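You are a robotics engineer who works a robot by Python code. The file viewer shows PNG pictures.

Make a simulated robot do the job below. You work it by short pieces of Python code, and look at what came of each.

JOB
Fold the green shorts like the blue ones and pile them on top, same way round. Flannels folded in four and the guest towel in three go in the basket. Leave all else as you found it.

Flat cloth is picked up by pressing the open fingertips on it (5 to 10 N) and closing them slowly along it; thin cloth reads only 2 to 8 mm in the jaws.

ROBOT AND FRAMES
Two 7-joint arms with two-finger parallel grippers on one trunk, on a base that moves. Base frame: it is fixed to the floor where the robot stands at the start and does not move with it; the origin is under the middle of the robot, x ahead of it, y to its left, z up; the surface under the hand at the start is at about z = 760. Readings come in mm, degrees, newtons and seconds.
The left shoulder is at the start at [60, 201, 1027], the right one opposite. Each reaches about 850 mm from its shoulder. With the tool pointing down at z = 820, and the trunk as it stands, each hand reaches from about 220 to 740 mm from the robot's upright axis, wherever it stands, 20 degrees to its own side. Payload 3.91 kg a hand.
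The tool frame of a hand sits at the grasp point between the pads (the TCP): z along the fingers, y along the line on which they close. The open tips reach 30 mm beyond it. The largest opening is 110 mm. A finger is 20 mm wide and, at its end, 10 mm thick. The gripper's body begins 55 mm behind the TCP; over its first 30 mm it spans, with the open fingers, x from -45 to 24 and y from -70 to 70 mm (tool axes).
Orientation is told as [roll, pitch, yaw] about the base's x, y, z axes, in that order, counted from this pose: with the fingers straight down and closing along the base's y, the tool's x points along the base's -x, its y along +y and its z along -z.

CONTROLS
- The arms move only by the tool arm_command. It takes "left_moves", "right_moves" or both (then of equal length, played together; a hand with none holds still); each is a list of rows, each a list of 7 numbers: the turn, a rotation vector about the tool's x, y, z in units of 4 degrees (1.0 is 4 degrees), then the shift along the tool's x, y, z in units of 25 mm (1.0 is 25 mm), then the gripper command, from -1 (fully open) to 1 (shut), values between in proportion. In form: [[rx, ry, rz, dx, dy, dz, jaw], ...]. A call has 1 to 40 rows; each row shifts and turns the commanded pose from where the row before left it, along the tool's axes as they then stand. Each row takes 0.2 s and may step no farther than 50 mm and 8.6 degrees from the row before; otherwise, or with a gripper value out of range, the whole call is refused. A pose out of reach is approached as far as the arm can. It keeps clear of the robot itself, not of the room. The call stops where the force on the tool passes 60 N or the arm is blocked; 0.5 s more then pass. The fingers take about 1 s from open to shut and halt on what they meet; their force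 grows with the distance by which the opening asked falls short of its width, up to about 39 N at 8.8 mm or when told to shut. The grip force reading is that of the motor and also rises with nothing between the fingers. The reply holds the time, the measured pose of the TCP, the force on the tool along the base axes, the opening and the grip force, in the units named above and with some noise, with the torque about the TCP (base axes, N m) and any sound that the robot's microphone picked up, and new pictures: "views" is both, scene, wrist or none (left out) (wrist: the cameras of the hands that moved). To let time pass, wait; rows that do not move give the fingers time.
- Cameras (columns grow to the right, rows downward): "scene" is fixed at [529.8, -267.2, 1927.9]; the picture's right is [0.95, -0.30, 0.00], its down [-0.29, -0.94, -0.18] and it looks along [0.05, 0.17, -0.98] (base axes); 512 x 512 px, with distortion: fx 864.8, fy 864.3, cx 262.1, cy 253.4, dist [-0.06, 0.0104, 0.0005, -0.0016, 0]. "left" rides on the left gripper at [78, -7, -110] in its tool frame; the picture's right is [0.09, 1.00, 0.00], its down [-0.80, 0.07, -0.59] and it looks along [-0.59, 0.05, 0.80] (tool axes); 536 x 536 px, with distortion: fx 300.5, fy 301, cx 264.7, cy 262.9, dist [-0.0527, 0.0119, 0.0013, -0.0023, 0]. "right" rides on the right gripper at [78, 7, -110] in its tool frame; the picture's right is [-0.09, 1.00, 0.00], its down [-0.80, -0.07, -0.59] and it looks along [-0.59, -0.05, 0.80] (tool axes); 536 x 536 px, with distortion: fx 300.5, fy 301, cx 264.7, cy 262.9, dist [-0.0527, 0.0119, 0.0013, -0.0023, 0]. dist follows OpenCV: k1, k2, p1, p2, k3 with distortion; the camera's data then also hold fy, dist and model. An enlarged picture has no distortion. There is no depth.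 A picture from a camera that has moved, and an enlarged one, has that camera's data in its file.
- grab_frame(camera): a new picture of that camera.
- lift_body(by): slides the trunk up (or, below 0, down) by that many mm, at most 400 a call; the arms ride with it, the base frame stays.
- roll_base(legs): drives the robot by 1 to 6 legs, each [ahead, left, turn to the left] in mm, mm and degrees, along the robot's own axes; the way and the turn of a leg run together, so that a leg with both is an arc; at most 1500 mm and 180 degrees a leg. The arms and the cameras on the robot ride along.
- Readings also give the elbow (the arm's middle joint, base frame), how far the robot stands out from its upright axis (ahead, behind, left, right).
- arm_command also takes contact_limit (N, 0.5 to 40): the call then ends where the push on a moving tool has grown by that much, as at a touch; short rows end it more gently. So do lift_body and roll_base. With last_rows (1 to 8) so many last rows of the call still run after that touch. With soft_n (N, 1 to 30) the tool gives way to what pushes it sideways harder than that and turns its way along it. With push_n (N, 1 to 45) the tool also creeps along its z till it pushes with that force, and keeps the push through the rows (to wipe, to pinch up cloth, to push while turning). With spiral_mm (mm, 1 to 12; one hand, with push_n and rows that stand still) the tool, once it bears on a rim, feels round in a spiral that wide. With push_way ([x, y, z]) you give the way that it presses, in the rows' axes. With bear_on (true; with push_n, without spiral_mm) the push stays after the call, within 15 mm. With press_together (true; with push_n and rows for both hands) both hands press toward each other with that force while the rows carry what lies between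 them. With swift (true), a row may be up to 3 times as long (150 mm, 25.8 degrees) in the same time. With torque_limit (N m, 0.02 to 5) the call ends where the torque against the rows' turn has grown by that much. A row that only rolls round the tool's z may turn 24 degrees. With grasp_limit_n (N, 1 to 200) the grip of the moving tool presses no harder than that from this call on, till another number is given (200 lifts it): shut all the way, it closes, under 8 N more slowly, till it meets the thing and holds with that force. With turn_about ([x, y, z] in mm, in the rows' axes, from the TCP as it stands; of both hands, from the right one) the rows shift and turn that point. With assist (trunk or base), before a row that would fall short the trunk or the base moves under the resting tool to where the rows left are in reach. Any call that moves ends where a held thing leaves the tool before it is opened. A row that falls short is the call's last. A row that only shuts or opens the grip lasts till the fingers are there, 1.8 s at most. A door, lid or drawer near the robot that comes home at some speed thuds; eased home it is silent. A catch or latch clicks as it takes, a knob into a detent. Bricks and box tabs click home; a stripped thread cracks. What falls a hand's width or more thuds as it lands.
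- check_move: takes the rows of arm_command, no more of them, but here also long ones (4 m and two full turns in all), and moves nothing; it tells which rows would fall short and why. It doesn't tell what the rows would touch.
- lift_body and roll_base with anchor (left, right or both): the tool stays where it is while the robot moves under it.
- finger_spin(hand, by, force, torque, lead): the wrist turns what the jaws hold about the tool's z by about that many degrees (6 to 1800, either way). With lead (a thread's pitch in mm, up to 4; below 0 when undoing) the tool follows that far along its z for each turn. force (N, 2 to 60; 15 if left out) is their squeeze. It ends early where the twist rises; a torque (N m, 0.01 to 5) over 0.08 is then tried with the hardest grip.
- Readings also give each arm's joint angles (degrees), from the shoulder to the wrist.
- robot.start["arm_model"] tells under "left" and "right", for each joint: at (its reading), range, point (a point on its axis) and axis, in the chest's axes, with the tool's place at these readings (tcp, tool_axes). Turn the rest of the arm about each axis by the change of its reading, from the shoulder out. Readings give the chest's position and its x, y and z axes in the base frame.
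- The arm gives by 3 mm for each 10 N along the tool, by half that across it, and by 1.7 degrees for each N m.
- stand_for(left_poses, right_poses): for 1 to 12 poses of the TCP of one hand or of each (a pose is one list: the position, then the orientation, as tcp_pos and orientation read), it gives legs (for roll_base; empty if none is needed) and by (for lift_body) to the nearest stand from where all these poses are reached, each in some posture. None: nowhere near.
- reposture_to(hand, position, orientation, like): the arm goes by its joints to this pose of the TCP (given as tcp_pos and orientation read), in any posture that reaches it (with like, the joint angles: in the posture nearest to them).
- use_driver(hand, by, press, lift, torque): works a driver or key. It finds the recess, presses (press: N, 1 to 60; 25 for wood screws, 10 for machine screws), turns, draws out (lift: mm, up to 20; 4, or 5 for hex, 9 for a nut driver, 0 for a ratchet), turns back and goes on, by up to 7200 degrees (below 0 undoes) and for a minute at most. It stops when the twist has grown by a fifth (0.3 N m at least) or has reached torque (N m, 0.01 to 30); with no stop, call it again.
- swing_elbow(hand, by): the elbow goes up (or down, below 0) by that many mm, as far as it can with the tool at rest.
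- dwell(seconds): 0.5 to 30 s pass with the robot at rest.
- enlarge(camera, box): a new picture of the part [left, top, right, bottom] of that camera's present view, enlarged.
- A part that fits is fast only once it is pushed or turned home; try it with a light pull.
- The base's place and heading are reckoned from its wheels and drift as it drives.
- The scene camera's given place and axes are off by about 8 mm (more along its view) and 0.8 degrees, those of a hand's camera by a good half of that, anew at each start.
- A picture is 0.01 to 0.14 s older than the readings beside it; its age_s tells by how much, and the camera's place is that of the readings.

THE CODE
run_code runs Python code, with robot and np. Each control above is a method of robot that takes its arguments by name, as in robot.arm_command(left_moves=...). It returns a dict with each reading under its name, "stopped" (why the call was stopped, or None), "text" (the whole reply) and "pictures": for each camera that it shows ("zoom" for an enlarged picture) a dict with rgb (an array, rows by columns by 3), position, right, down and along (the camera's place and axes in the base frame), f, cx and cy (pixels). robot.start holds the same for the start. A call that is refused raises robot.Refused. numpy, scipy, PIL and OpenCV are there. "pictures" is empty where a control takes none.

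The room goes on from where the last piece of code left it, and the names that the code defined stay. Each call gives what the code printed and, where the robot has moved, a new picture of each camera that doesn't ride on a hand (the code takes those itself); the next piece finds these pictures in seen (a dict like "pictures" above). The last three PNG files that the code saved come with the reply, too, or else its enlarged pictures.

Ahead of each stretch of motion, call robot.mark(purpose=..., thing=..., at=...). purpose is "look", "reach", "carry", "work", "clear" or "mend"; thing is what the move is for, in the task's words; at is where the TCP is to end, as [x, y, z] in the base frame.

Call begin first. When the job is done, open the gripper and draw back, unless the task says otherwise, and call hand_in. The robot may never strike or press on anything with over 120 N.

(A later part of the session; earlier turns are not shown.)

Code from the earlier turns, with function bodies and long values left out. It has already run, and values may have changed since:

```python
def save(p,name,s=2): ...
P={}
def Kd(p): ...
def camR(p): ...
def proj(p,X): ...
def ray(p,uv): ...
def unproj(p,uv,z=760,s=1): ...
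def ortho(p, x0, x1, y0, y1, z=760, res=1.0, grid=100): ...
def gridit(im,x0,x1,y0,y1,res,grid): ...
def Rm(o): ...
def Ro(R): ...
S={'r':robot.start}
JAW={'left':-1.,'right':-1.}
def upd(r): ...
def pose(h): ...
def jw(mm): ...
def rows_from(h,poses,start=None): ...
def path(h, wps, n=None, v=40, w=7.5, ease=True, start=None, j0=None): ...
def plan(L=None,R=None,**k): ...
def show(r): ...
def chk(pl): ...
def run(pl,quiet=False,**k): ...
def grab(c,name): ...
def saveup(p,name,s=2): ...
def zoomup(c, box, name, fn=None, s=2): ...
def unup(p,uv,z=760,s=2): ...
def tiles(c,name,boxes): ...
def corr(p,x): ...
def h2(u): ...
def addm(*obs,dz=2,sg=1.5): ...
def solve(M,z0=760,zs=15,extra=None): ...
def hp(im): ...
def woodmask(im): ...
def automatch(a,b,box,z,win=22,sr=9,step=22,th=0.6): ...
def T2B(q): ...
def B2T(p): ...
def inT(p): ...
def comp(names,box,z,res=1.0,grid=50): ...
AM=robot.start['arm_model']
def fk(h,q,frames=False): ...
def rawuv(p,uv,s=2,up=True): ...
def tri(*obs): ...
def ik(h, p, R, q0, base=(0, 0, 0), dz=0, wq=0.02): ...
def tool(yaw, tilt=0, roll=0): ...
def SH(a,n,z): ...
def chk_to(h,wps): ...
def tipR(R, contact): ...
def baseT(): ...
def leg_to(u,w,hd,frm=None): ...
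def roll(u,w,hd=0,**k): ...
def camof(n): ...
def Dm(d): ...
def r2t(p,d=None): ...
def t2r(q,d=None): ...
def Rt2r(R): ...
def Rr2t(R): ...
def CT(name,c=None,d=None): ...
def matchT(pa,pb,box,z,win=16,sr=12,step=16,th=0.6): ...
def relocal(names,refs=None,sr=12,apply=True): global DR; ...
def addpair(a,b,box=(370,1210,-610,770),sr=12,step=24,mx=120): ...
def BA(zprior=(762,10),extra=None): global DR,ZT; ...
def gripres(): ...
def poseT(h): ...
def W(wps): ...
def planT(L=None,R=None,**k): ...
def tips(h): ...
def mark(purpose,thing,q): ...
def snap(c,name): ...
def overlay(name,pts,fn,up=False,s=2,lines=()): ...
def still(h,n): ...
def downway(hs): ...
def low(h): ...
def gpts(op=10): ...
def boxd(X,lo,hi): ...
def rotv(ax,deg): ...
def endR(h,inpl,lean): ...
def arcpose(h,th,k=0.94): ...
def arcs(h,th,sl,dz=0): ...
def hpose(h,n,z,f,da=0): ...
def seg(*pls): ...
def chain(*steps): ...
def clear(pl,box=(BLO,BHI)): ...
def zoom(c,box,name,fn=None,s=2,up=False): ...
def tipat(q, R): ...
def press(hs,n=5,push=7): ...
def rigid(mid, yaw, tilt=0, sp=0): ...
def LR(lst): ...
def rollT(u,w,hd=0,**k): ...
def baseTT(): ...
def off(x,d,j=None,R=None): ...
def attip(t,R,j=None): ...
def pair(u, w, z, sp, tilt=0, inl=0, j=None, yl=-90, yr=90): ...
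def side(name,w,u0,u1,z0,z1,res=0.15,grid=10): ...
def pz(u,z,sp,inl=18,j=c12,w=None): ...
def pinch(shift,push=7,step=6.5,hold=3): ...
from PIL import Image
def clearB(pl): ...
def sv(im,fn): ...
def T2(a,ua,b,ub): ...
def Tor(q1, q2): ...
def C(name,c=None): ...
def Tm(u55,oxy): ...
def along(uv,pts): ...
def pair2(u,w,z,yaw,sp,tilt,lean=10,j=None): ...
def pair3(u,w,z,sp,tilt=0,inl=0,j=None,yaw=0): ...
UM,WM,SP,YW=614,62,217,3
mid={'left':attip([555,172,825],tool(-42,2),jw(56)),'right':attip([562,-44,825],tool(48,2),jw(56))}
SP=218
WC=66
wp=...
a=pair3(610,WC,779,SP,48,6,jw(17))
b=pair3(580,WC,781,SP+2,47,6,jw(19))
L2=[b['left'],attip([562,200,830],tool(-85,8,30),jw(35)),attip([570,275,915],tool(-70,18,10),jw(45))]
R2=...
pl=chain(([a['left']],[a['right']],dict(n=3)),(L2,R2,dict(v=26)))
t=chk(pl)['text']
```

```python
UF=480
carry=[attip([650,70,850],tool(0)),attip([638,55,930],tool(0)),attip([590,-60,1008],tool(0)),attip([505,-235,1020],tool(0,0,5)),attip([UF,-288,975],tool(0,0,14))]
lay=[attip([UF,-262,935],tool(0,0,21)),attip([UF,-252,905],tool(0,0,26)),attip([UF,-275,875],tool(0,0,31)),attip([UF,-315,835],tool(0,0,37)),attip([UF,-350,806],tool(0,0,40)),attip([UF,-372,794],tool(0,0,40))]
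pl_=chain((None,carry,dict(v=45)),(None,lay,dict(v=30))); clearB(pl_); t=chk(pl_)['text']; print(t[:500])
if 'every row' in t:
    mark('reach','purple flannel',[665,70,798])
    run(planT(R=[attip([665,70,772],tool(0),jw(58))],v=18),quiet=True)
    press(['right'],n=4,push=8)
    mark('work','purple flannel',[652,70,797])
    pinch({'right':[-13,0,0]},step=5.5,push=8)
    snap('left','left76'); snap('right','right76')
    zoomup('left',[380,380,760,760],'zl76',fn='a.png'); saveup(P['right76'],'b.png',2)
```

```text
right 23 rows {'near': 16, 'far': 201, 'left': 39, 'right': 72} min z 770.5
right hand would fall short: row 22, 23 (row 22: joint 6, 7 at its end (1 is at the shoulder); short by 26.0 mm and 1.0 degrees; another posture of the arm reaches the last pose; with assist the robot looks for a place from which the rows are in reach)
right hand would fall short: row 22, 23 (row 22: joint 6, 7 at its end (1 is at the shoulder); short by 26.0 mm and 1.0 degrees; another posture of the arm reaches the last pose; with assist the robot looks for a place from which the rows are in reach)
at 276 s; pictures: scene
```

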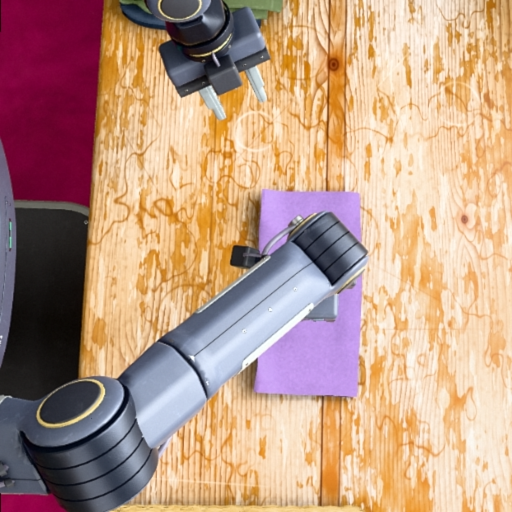

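```python
print(np.array(AM['right']['range']).tolist())
qR=np.array(S['r']['right_joint angles'])
def sim(h,wps,q0,base,verbose=True):
    q=np.array(q0,float); worst=0
    for p,R,j in wps:
        q,e,pts=ik(h,p,R,q,base); worst=max(worst,e)
        if verbose: print('  ',np.round(p),np.round(q),round(e,1))
    return worst,q
for base in[(99,67,0),(120,-100,0),(120,-200,0),(140,-300,0),(150,-400,0)]:
    sh=np.array([base[0]-99,base[1]-67,0])
    w=[attip(np.array([640,50,1020])+sh,tool(0))]+[carry[-1]]+lay
    print(base); sim('right',w,qR,base)
```

```text
[[-129.0, 129.0], [-84.0, 118.0], [-147.0, 147.0], [2.0, 152.0], [-164.0, 164.0], [-115.0, 115.0], [-172.0, 172.0]]
(99, 67, 0)
   [ 640.   50. 1050.] [ -16.   47.   24.   62.  147.  -87. -140.] 0.0
   [ 480. -295. 1004.] [  87.   34.   90.  100.  140.  -83. -170.] 0.0
   [ 480. -273.  963.] [  85.   40.   87.  104.  139.  -77. -169.] 0.0
   [ 480. -265.  932.] [  85.   46.   84.  105.  139.  -74. -170.] 0.0
   [ 480. -290.  901.] [  88.   60.   89.  101.  130.  -81. -170.] 0.0
   [ 480. -333.  859.] [  87.   86.  105.   92.  112. -103. -170.] 0.0
   [ 480. -369.  829.] [  85.   97.  115.   87.  101. -113. -170.] 20.0
   [ 480. -391.  817.] [  86.   97.  115.   85.   99. -113. -170.] 35.2
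(120, -100, 0)
   [ 661. -117. 1050.] [ -16.   47.   24.   62.  147.  -87. -140.] 0.0
   [ 480. -295. 1004.] [  57.   11.   67.  116.  162.  -62. -162.] 0.1
   [ 480. -273.  963.] [  55.   19.   64.  121.  160.  -53. -160.] 0.0
   [ 480. -265.  932.] [  55.   25.   61.  123.  157.  -46. -161.] 0.0
   [ 480. -290.  901.] [  63.   32.   60.  123.  156.  -44. -169.] 0.0
   [ 480. -333.  859.] [  77.   49.   67.  118.  143.  -51. -170.] 0.0
   [ 480. -369.  829.] [  85.   63.   74.  113.  132.  -61. -170.] 0.0
   [ 480. -391.  817.] [  88.   70.   78.  110.  127.  -68. -170.] 0.0
(120, -200, 0)
   [ 661. -217. 1050.] [ -16.   47.   24.   62.  147.  -87. -140.] 0.0
   [ 480. -295. 1004.] [  16.   15.   41.  116.  162.  -57. -144.] 0.0
   [ 480. -273.  963.] [  18.   21.   41.  120.  162.  -45. -145.] 0.0
   [ 480. -265.  932.] [  21.   26.   41.  123.  161.  -36. -148.] 0.0
   [ 480. -290.  901.] [  32.   30.   43.  126.  162.  -31. -158.] 0.0
   [ 480. -333.  859.] [  49.   39.   46.  125.  159.  -30. -170.] 0.0
   [ 480. -369.  829.] [  62.   49.   53.  122.  147.  -35. -170.] 0.0
   [ 480. -391.  817.] [  68.   53.   56.  120.  142.  -39. -170.] 0.0
(140, -300, 0)
   [ 681. -317. 1050.] [ -16.   47.   24.   62.  147.  -87. -140.] 0.0
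   [ 480. -295. 1004.] [ -12.   22.   30.  113.  161.  -54. -127.] 0.0
   [ 480. -273.  963.] [ -10.   27.   30.  117.  161.  -40. -128.] 0.0
   [ 480. -265.  932.] [  -7.   32.   29.  121.  160.  -30. -130.] 0.0
   [ 480. -290.  901.] [   5.   35.   32.  126.  159.  -21. -138.] 0.0
   [ 480. -333.  859.] [  23.   41.   36.  129.  155.  -15. -150.] 0.0
   [ 480. -369.  829.] [  36.   47.   38.  129.  152.  -15. -160.] 0.0
   [ 480. -391.  817.] [  42.   48.   39.  129.  150.  -17. -164.] 0.0
(150, -400, 0)
   [ 691. -417. 1050.] [ -16.   47.   24.   62.  147.  -87. -140.] 0.0
   [ 480. -295. 1004.] [ -26.   34.   30.  103.  155.  -54. -112.] 0.0
   [ 480. -273.  963.] [ -24.   39.   29.  107.  153.  -40. -111.] 0.0
   [ 480. -265.  932.] [ -23.   42.   28.  111.  151.  -30. -111.] 0.0
   [ 480. -290.  901.] [ -16.   43.   28.  118.  148.  -19. -115.] 0.0
   [ 480. -333.  859.] [  -3.   47.   27.  125.  143.   -6. -122.] 0.0
   [ 480. -369.  829.] [   8.   51.   27.  128.  137.   -2. -128.] 0.0
   [ 480. -391.  817.] [  13.   52.   28.  129.  135.   -2. -131.] 0.0
at 276 s; pictures: none, as the robot has not moved
```

```python
ims=[]
for n in['right49','right53','left37','left39','left40','left35','left46','left75']:
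    im=ortho(CT(n),-400,1200,-1600,200,z=0,res=3.6,grid=200); im=np.array(im); 
    import cv2; cv2.putText(im,n,(150,430),0,0.8,(255,255,255),2); ims.append(im)
Image.fromarray(np.vstack([np.hstack(ims[:2]),np.hstack(ims[2:4])])).save('a.png')
Image.fromarray(np.vstack([np.hstack(ims[4:6]),np.hstack(ims[6:8])])).save('b.png')
print([k for k in P if k[0] in 'lr'][:20])
```

```text
['left0', 'right0', 'left1', 'right1', 'l1_0', 'l1_1', 'l1_2', 'l1_3', 'r1_0', 'r1_1', 'r1_2', 'left2', 'right2', 'left3', 'right3', 'left4', 'right4', 'left5', 'right5', 'left6']
at 276 s; pictures: a.png, b.png
```

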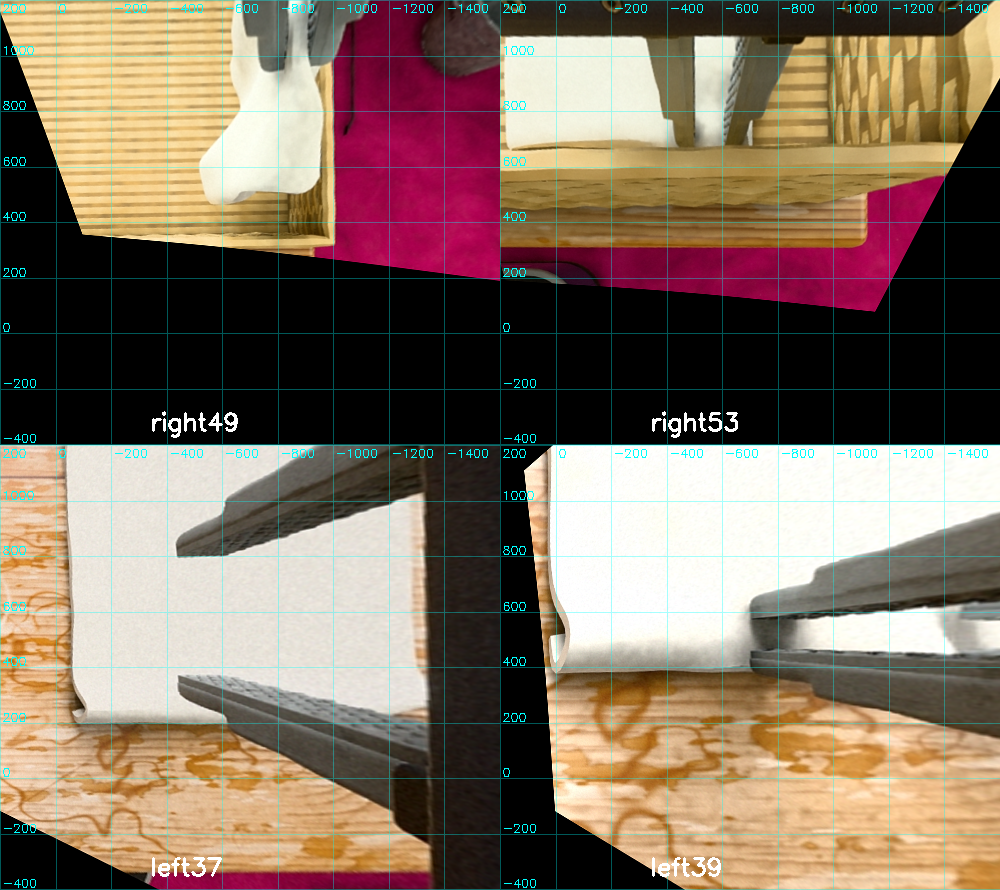

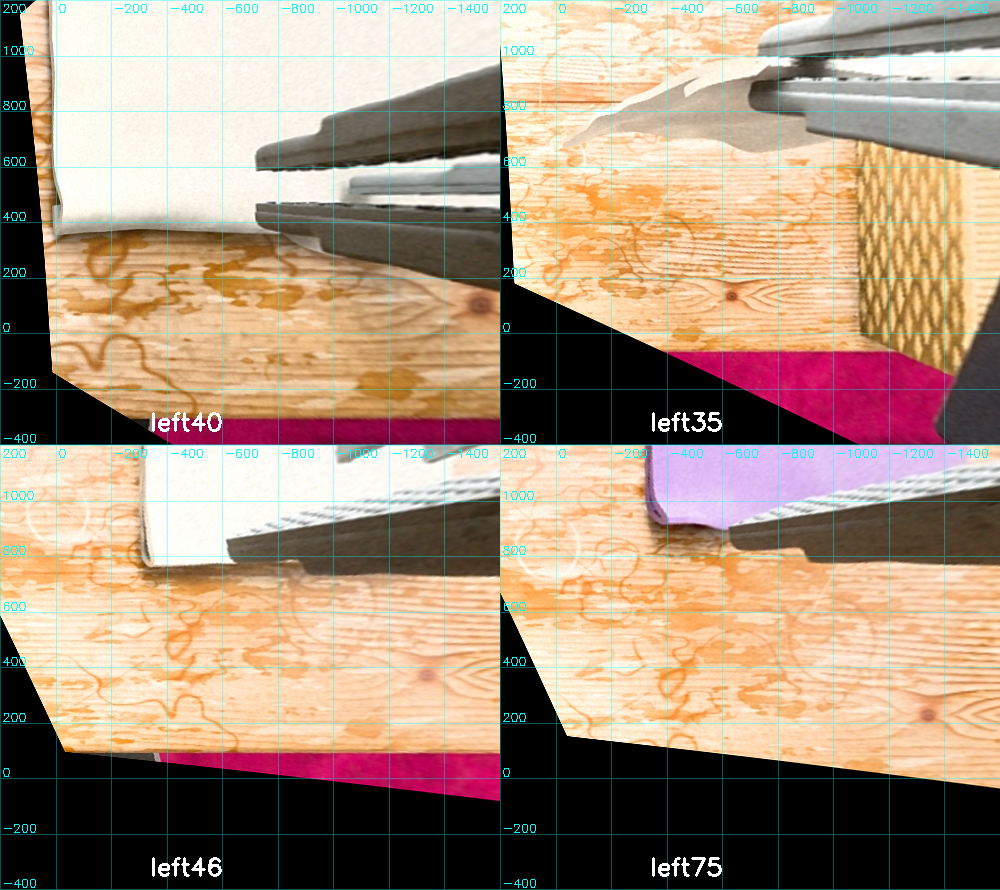

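```python
acc=None
for n in P:
    try:
        im=np.array(ortho(CT(n),-500,900,-1300,900,z=0,res=2.2,grid=10000)).astype(int)
    except Exception as e: continue
    r_,g_,b_=im[...,0],im[...,1],im[...,2]
    m=(r_>50)&(g_<0.3*r_)&(b_>0.25*r_)&(b_<0.7*r_)
    acc=m.astype(int) if acc is None else acc+m
out=np.zeros(acc.shape+(3,),np.uint8); out[acc>0]=(200,40,120); out[acc>2]=(255,120,180)
for u in range(-400,901,200): cv2.line(out,(0,int((900-u)/2.2)),(out.shape[1],int((900-u)/2.2)),(0,255,255),1); cv2.putText(out,str(u),(0,int((900-u)/2.2)+14),0,0.5,(0,255,255))
for w_ in range(-1200,901,200): cv2.line(out,(int((900-w_)/2.2),0),(int((900-w_)/2.2),out.shape[0]),(0,255,255),1); cv2.putText(out,str(w_),(int((900-w_)/2.2)+2,30),0,0.5,(0,255,255))
Image.fromarray(out).save('a.png')
saveup(P['right0'],'b.png',2); saveup(P['right1'],'c.png',2)
```

```text
at 276 s; pictures: a.png, b.png, c.png
```

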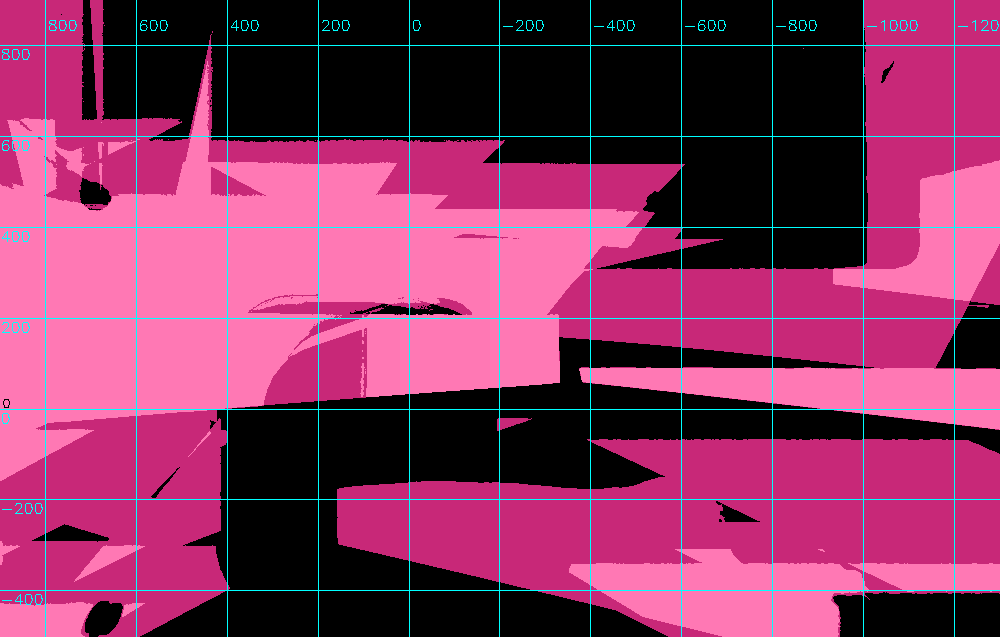

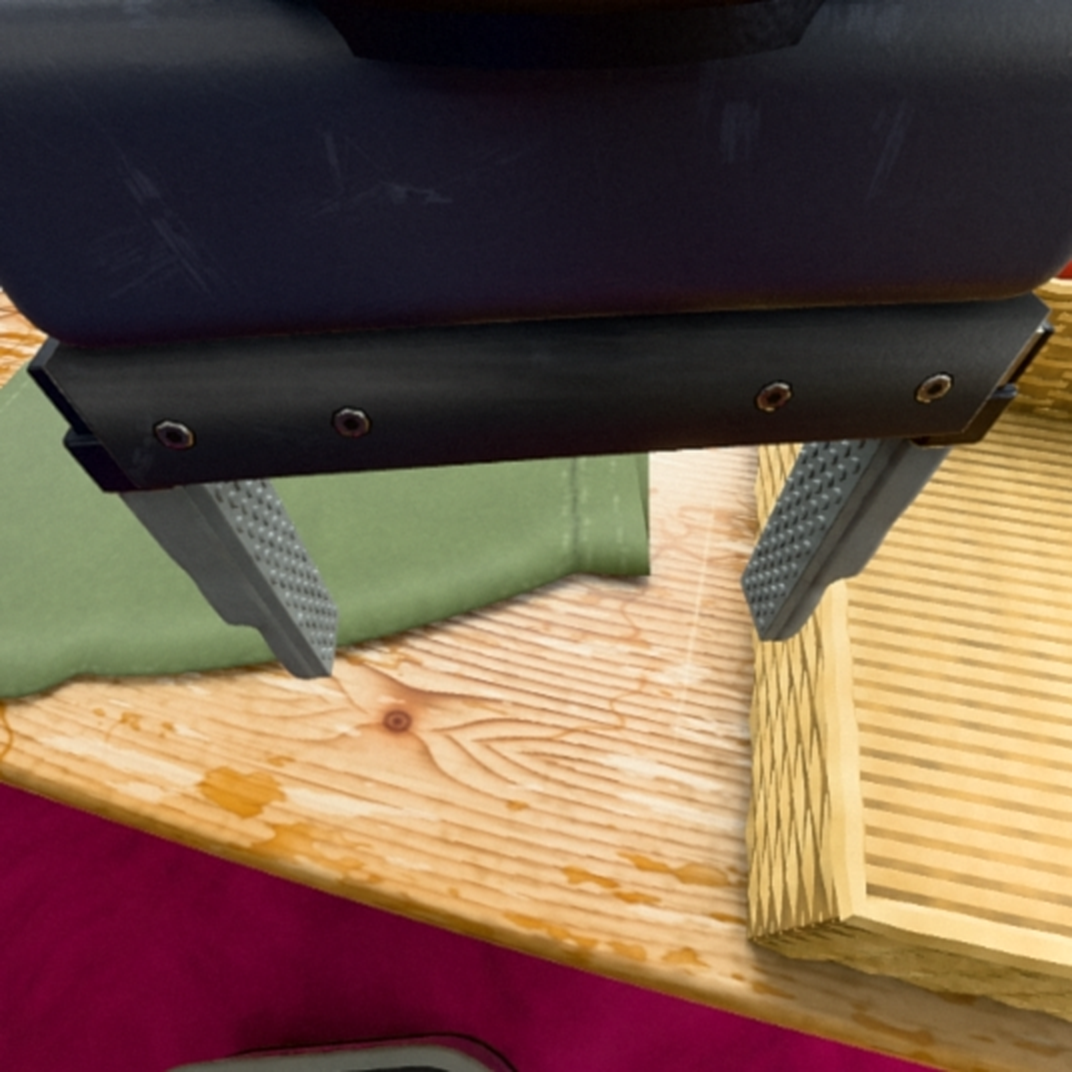

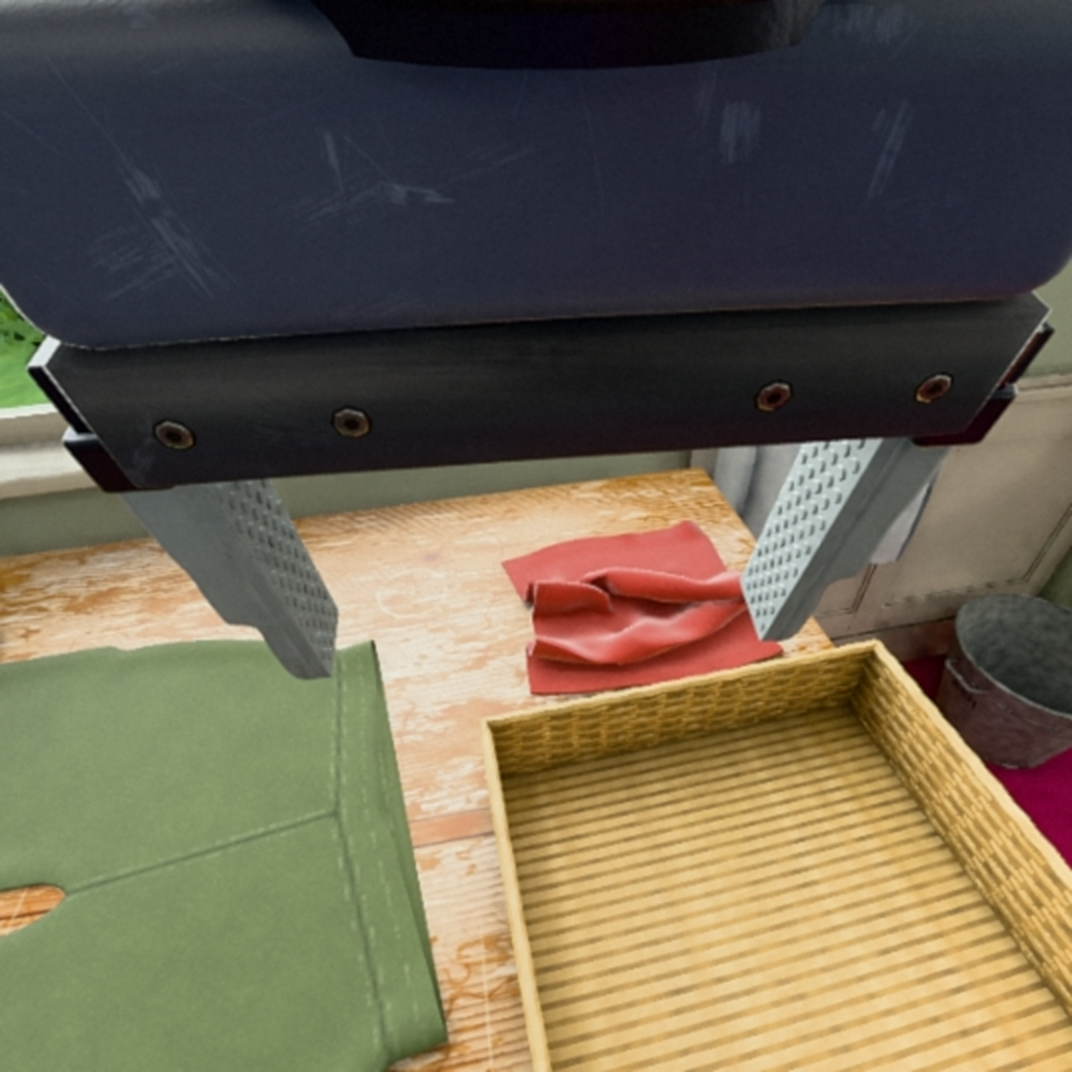

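```python
mark('reach','purple flannel',[665,70,798])
run(planT(R=[attip([665,70,772],tool(0),jw(58))],v=18),quiet=True)
press(['right'],n=4,push=8)
mark('work','purple flannel',[652,70,797])
pinch({'right':[-13,0,0]},step=5.5,push=8)
snap('left','left76'); snap('right','right76')
zoomup('left',[380,380,760,760],'zl76',fn='a.png'); saveup(P['right76'],'b.png',2)
```

```text
t 279.0 stopped: None
  left [621.5, 87.6, 942.3] [10.1, -18.0, -88.6] F [-0.3, 0.2, 0.7] open 43.2 gf 0.1 J [-14.1, 20.1, -22.2, 111.0, 5.1, 34.0, -80.7] el [364.0, 240.0, 1336.0]
  right [652.9, -146.1, 797.4] [0.3, 0.1, -18.2] F [-0.6, 0.5, 7.7] open 58.1 gf 0.1 J [-10.9, 71.0, 18.1, 64.3, 137.7, -60.5, -136.1] el [406.0, -266.0, 1152.0]
  base [114.0, 29.1, -18.6] trunk [-472.0, 118.0] out [620.0, 290.0, 340.0, 290.0]
{'right': (array([665.3,  70.7, 767.4]), np.float64(767.4))}
t 282.0 stopped: None
  left [621.6, 87.5, 942.4] [10.1, -18.0, -88.6] F [-0.2, 0.4, 0.6] open 43.2 gf 0.1 J [-14.1, 20.1, -22.2, 111.0, 5.0, 34.0, -80.7] el [364.0, 240.0, 1336.0]
  right [642.5, -143.1, 797.8] [0.4, -0.2, -18.0] F [3.2, -1.4, 7.5] open 8.2 gf 9.0 J [-10.8, 69.4, 18.2, 68.0, 136.9, -58.7, -134.4] el [402.0, -269.0, 1160.0]
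  base [114.0, 29.1, -18.7] trunk [-472.0, 118.0] out [610.0, 290.0, 340.0, 290.0]
{'right': (array([654.7,  70.3, 767.8]), np.float64(767.8))}
at 282 s; pictures: scene, a.png, b.png
```

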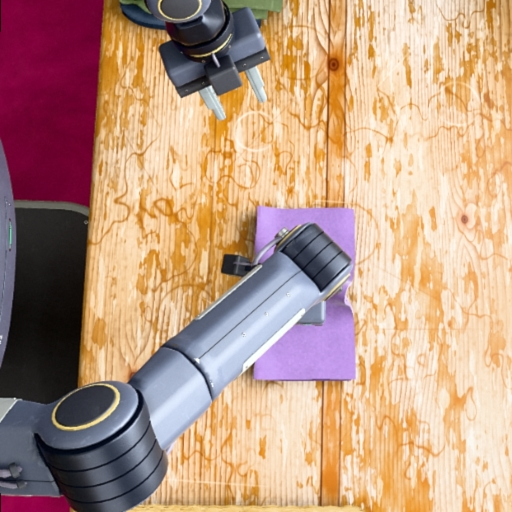

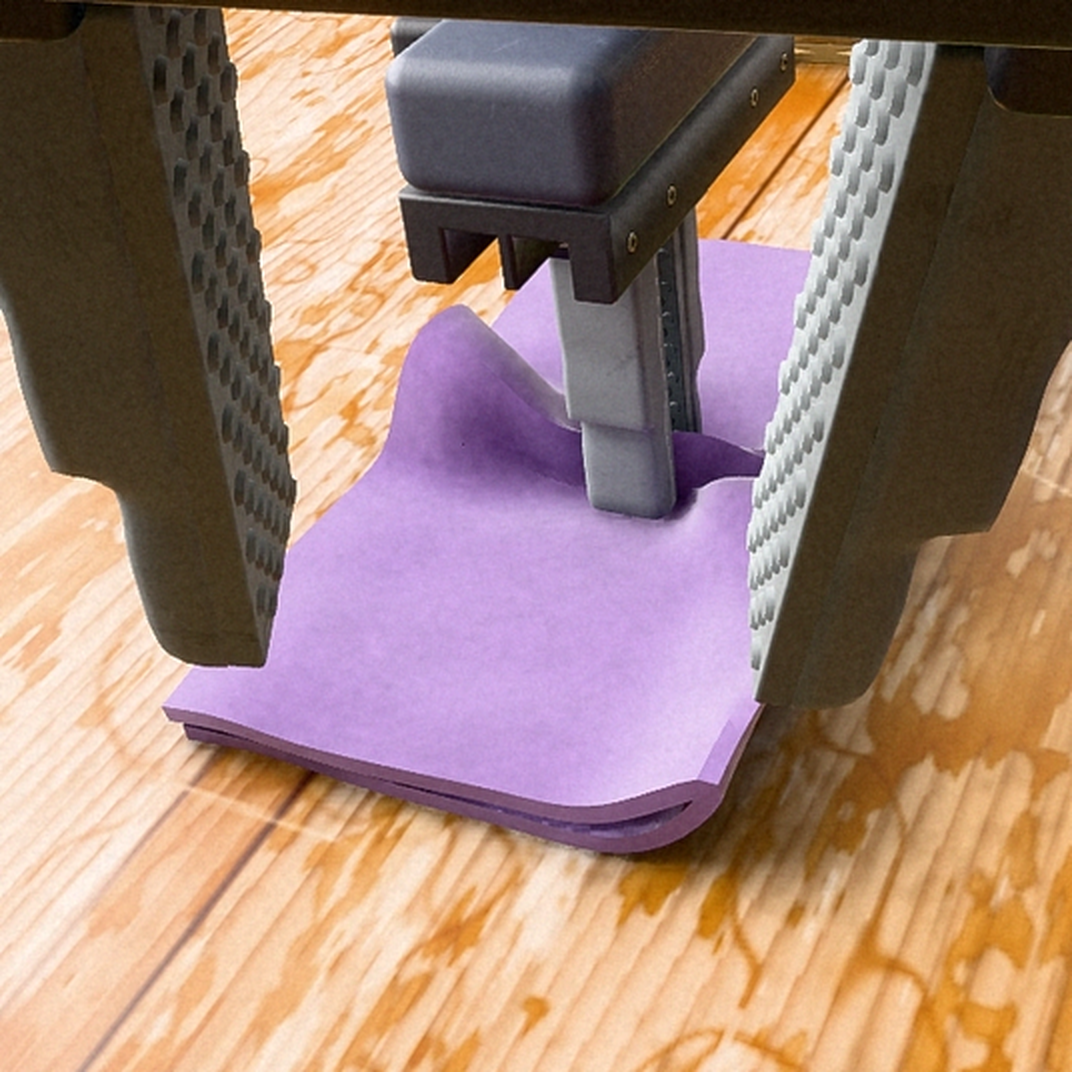

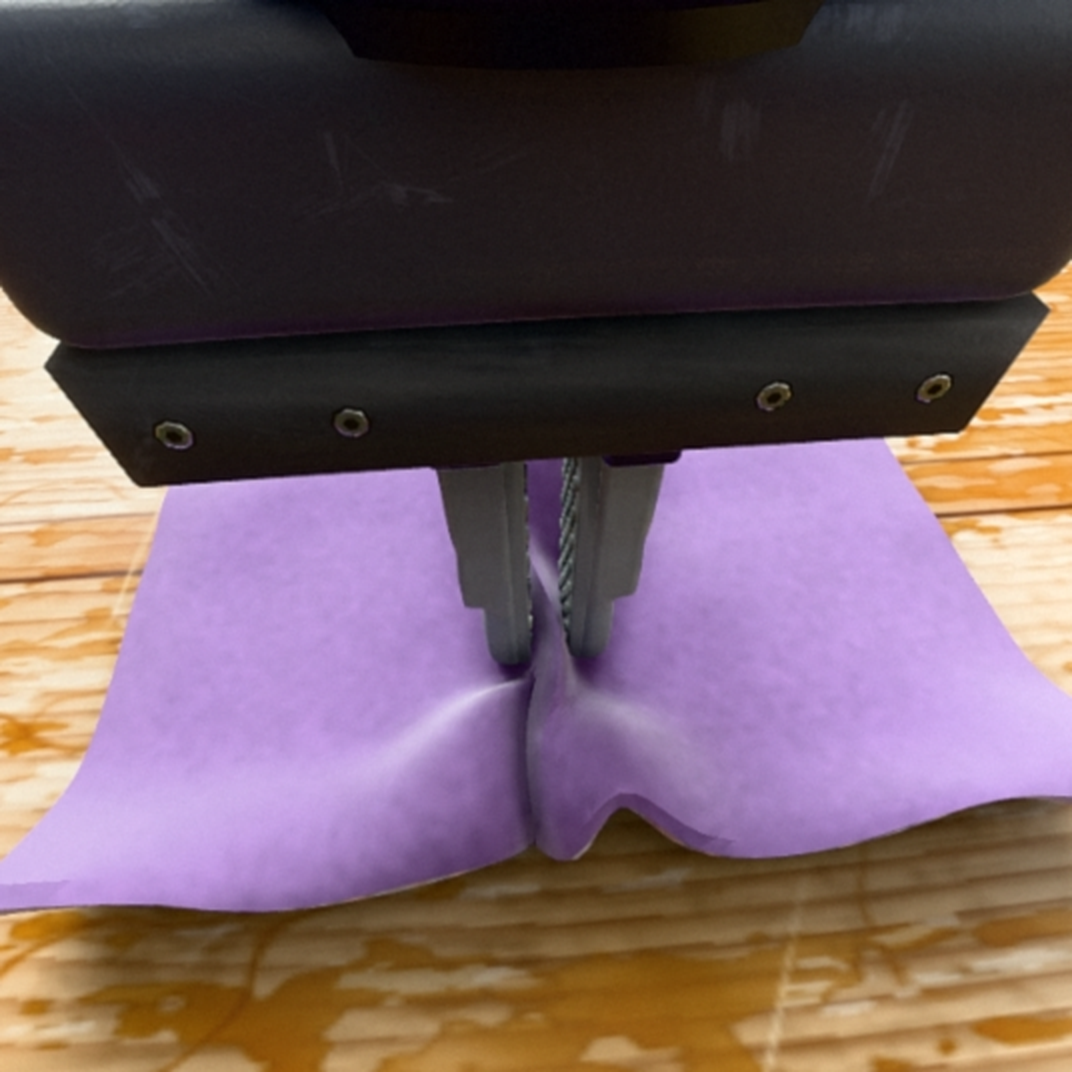

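```python
mark('carry','purple flannel',[652,72,858])
run(planT(R=[attip([653,72,828],tool(0))],v=18))
snap('left','left77'); snap('right','right77')
zoomup('left',[380,380,760,760],'zl77',fn='a.png'); saveup(P['right77'],'b.png',2)
```

```text
t 283.2 stopped: None
  left [621.5, 87.6, 942.6] [10.1, -18.0, -88.6] F [-0.2, 0.5, 0.5] open 43.2 gf 0.1 J [-14.1, 20.0, -22.2, 111.0, 5.0, 34.0, -80.7] el [364.0, 240.0, 1336.0]
  right [638.9, -139.7, 854.1] [-0.2, 0.2, -18.4] F [0.3, -0.1, -0.3] open 4.2 gf 38.7 J [-11.9, 64.1, 20.9, 68.4, 138.2, -65.3, -133.9] el [387.0, -270.0, 1188.0]
  base [114.0, 29.1, -18.6] trunk [-472.0, 118.0] out [610.0, 290.0, 340.0, 290.0]
at 284 s; pictures: scene, a.png, b.png
```

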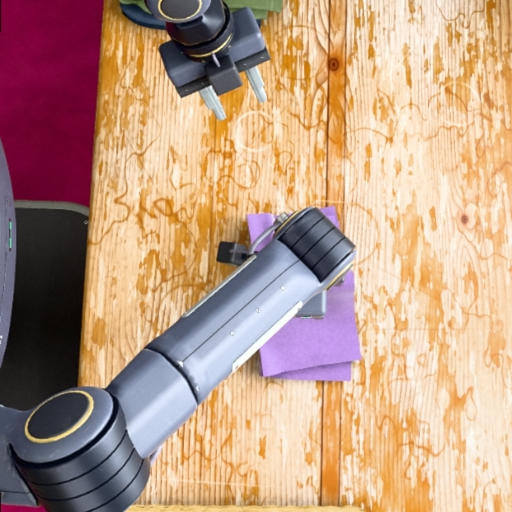

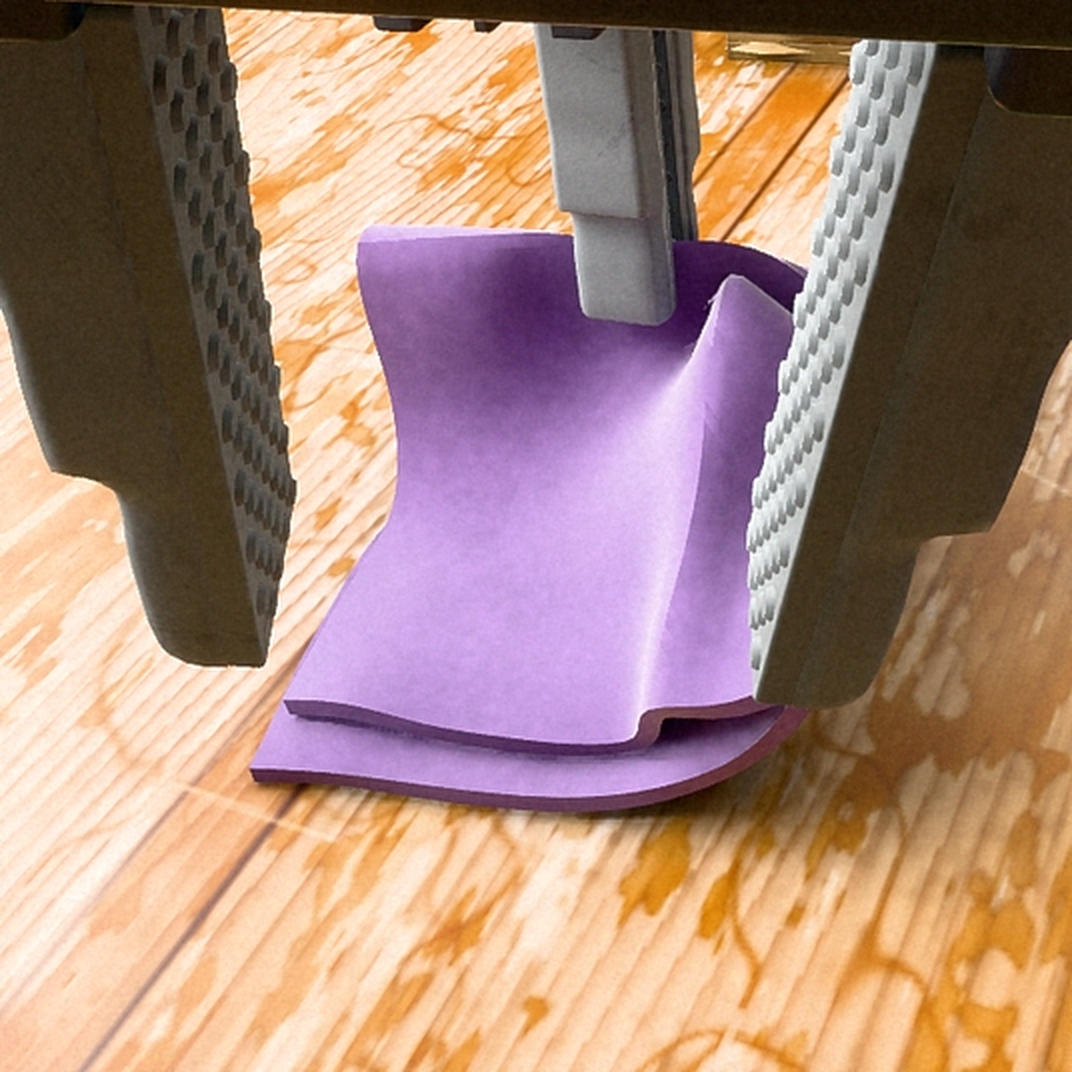

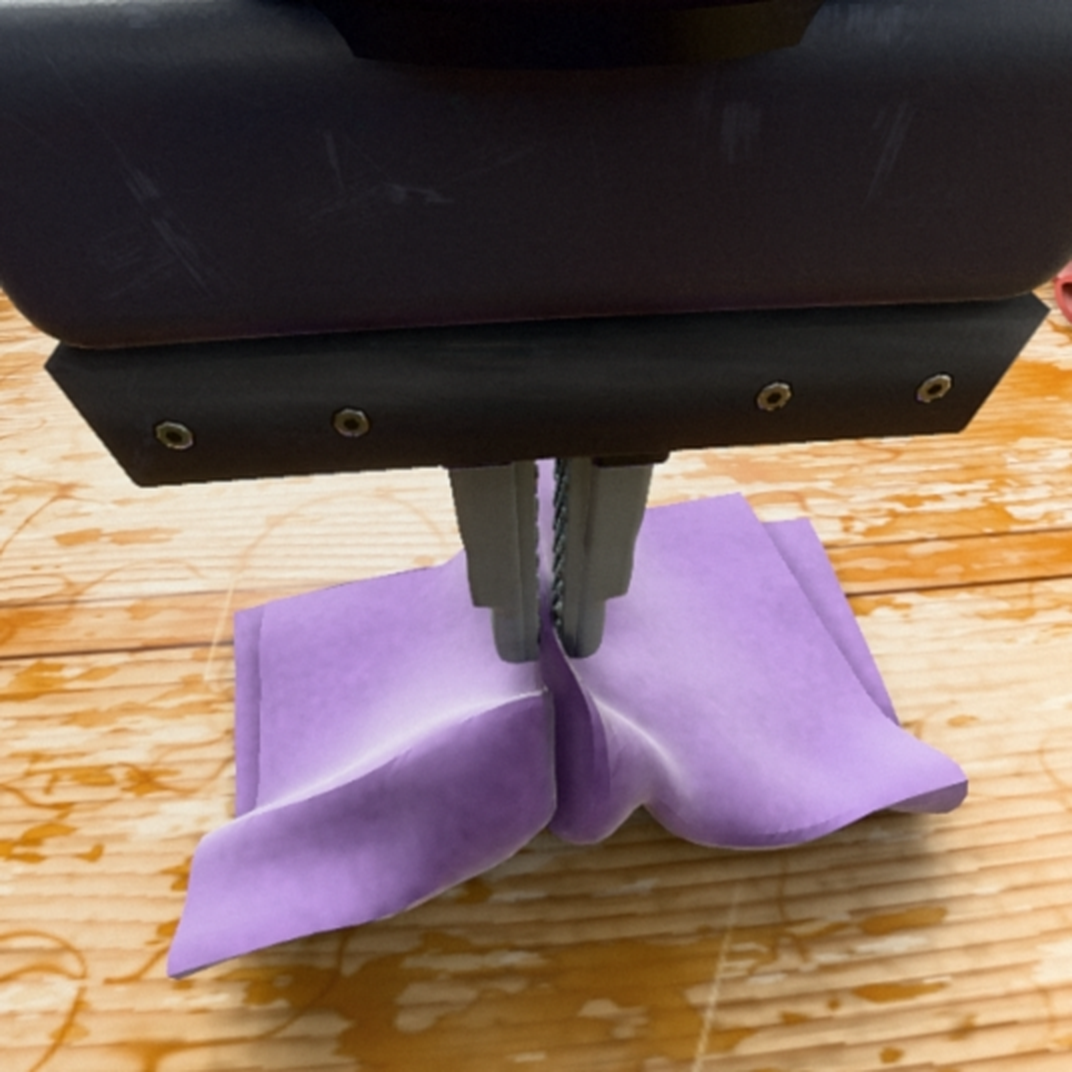

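```python
mark('mend','purple flannel',[660,71,799])
run(planT(R=[attip([657,71,790],tool(0)),attip([660,71,770],tool(0))],v=14),quiet=True)
snap('left','left78'); snap('right','right78')
n=10; d=poseT('right')[1].T@np.array([1.2,0,0])/25
rows=[[0,0,0,*map(float,d),jw(4+76*(i+1)/n)] for i in range(n)]
r=upd(robot.arm_command(right_moves=rows,push_n=3,push_way=downway(['right']))); JAW['right']=jw(80); show(r); print(tips('right'))
snap('left','left79'); snap('right','right79')
zoomup('left',[380,380,760,760],'zl79',fn='a.png'); saveup(P['right78'],'b.png',2); saveup(P['right79'],'c.png',2)
```

```text
t 286.9 stopped: None
  left [621.6, 87.5, 942.4] [10.1, -18.0, -88.6] F [-0.3, 0.4, 0.5] open 43.2 gf 0.0 J [-14.2, 20.0, -22.2, 111.0, 5.0, 34.0, -80.7] el [364.0, 240.0, 1336.0]
  right [659.5, -147.5, 800.6] [-0.2, 0.2, -18.3] F [-0.2, -0.1, 0.9] open 79.9 gf 0.0 J [-10.9, 71.8, 19.1, 62.0, 137.0, -62.6, -136.5] el [408.0, -263.9, 1148.0]
  base [114.0, 29.1, -18.6] trunk [-472.0, 118.0] out [630.0, 290.0, 340.0, 290.0]
[672.   71.2 770.6]
at 287 s; pictures: scene, a.png, b.png, c.png
```

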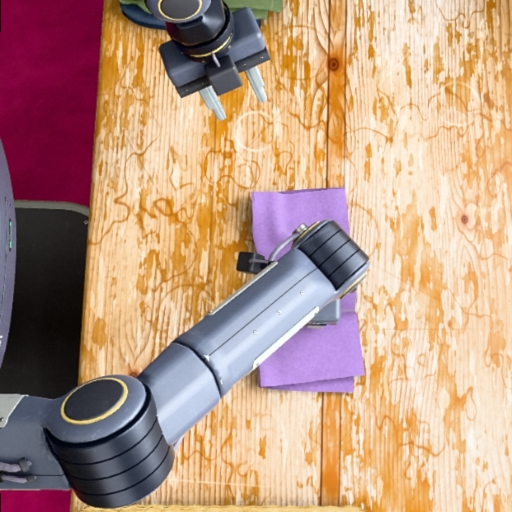

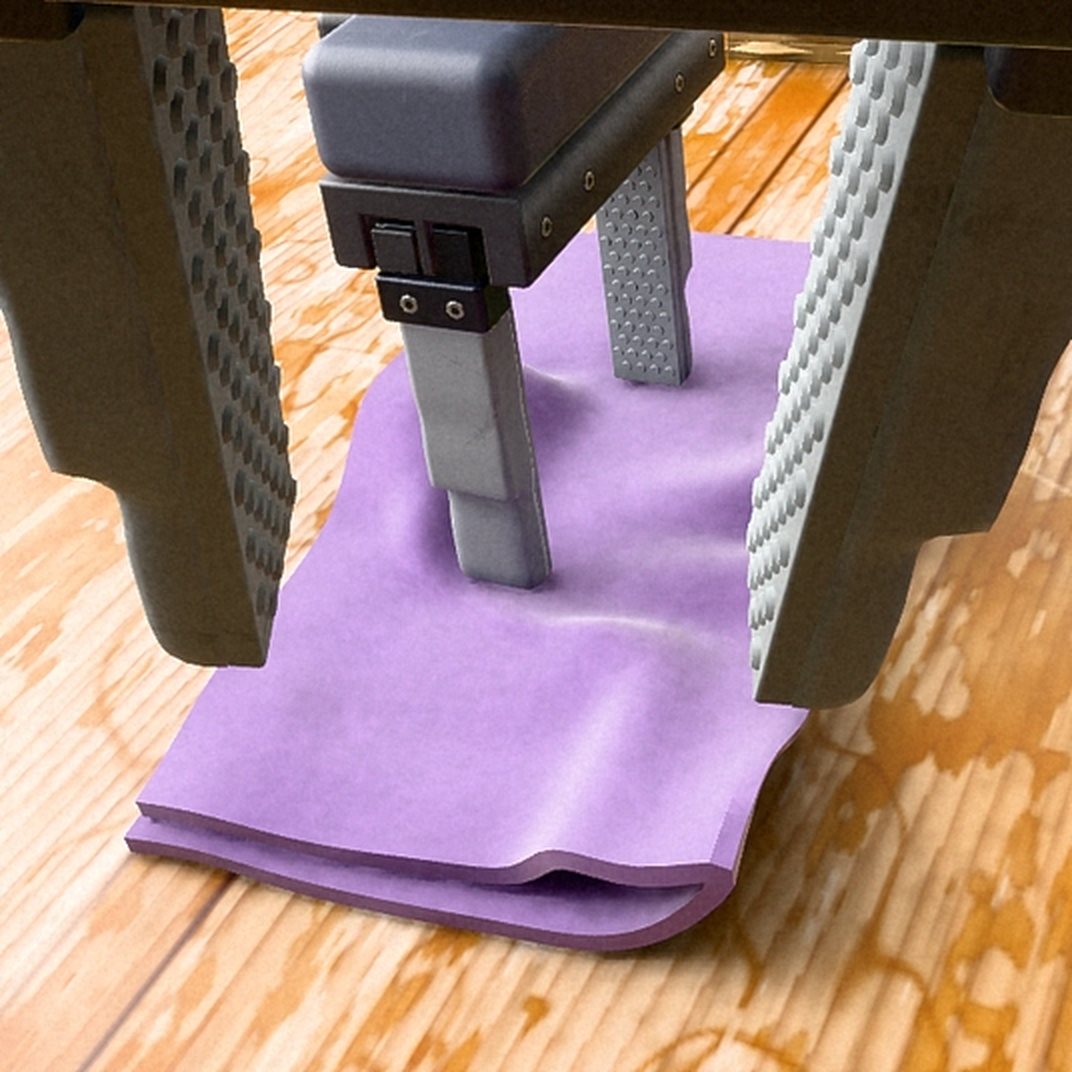

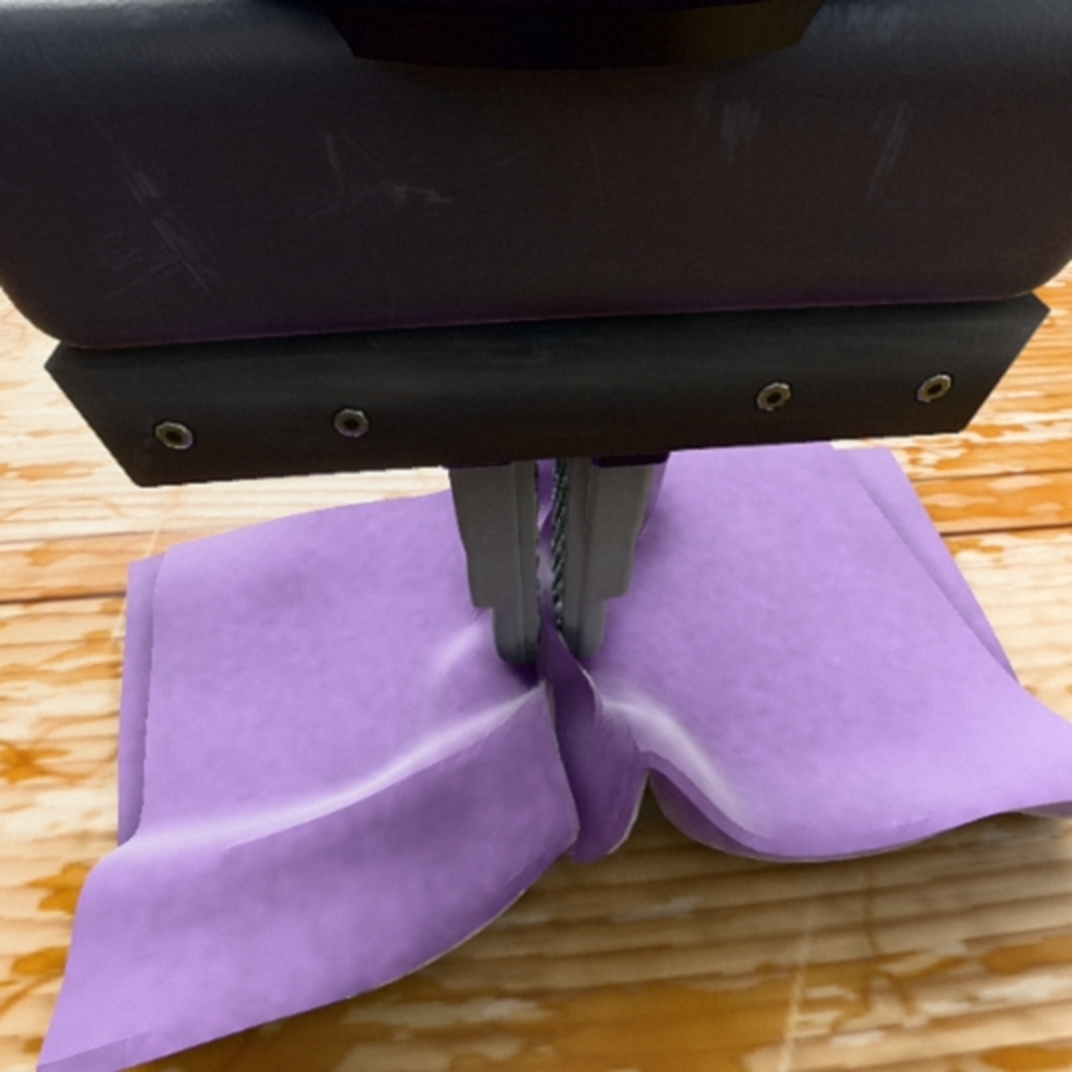

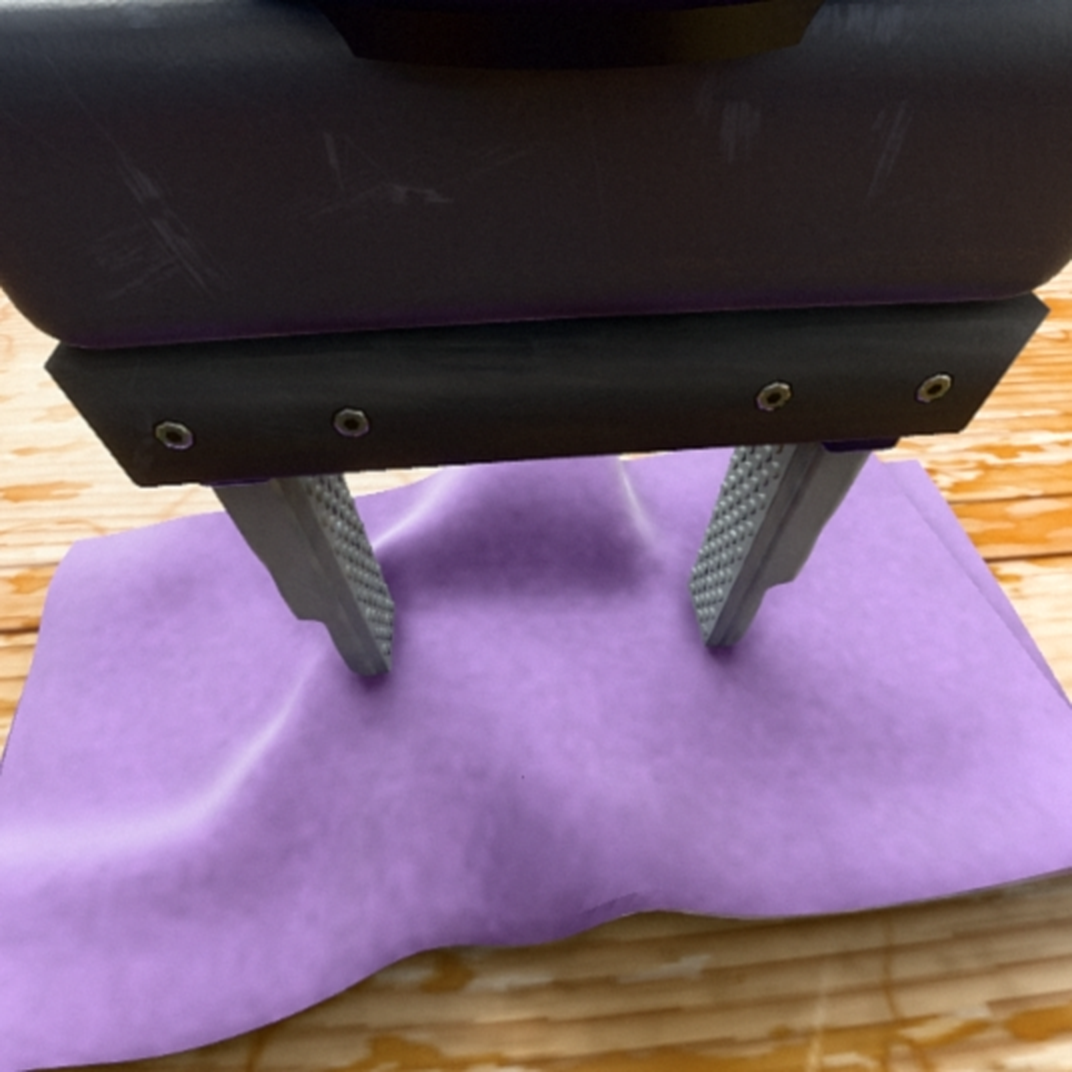

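```python
mark('mend','purple flannel',[668,76,798])
run(planT(R=[attip([670,73,783],tool(0),jw(82)),attip([667,76,771],tool(0),jw(82))],n=4,ease=False),quiet=True)
press(['right'],n=4,push=9)
snap('right','right80')
pinch({'right':[16,0,0]},step=6,push=9)
snap('left','left81'); snap('right','right81')
zoomup('left',[380,380,760,760],'zl81',fn='a.png'); saveup(P['right80'],'b.png',2); saveup(P['right81'],'c.png',2)
```

```text
Traceback (most recent call last):
  File "code127", line 2, in <module>
    run(planT(R=[attip([670,73,783],tool(0),jw(82)),attip([667,76,771],tool(0),jw(82))],n=4,ease=False),quiet=True)
        ~~~~~^^^^^^^^^^^^^^^^^^^^^^^^^^^^^^^^^^^^^^^^^^^^^^^^^^^^^^^^^^^^^^^^^^^^^^^^^^^^^^^^^^^^^^^^^^
  File "code19", line 5, in planT
    def planT(L=None,R=None,**k): return plan(L=W(L),R=W(R),**k)
                                         ~~~~^^^^^^^^^^^^^^^^^^^
  File "code3", line 44, in plan
    return {h:path(h,w,n=n,**k) for h,w in (('left',L),('right',R)) if w}
              ~~~~^^^^^^^^^^^^^
TypeError: path() got multiple values for keyword argument 'n'
at 287 s; pictures: none, as the robot has not moved
```

```python
mark('mend','purple flannel',[668,76,798])
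run(chain((None,[attip([670,73,784],tool(0),jw(82)),attip([667,76,771],tool(0),jw(82))],dict(n=4,ease=False))),quiet=True)
press(['right'],n=4,push=9)
snap('right','right80')
pinch({'right':[16,0,0]},step=6,push=9)
snap('left','left81'); snap('right','right81')
zoomup('left',[380,380,760,760],'zl81',fn='a.png'); saveup(P['right80'],'b.png',2); saveup(P['right81'],'c.png',2)
```

```text
t 289.7 stopped: None
  left [621.5, 87.6, 942.3] [10.1, -18.0, -88.6] F [-0.2, 0.3, 0.6] open 43.2 gf 0.1 J [-14.1, 20.1, -22.2, 111.0, 5.1, 34.0, -80.7] el [364.0, 240.0, 1336.0]
  right [656.6, -141.5, 797.4] [0.1, 0.0, -18.3] F [-0.3, -0.1, 8.4] open 81.9 gf 0.0 J [-10.9, 72.0, 19.6, 63.0, 136.2, -61.7, -135.3] el [408.0, -264.0, 1147.0]
  base [114.0, 29.1, -18.6] trunk [-472.0, 118.0] out [630.0, 290.0, 340.0, 290.0]
{'right': (array([667.5,  76.1, 767.4]), np.float64(767.4))}
t 293.3 stopped: None
  left [621.4, 87.5, 942.6] [10.1, -18.0, -88.6] F [-0.1, 0.3, 0.4] open 43.2 gf 0.1 J [-14.1, 20.1, -22.2, 111.0, 5.0, 34.0, -80.7] el [364.0, 240.0, 1336.0]
  right [671.3, -146.8, 798.2] [0.0, -0.1, -18.4] F [-1.1, 0.4, 8.4] open 9.5 gf 39.1 J [-10.8, 74.0, 20.2, 58.0, 136.1, -64.0, -137.4] el [413.0, -261.0, 1136.0]
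  base [114.0, 29.1, -18.7] trunk [-472.0, 118.0] out [640.0, 290.0, 340.0, 290.0]
{'right': (array([683.1,  75.6, 768.2]), np.float64(768.2))}
at 293 s; pictures: scene, a.png, b.png, c.png
```

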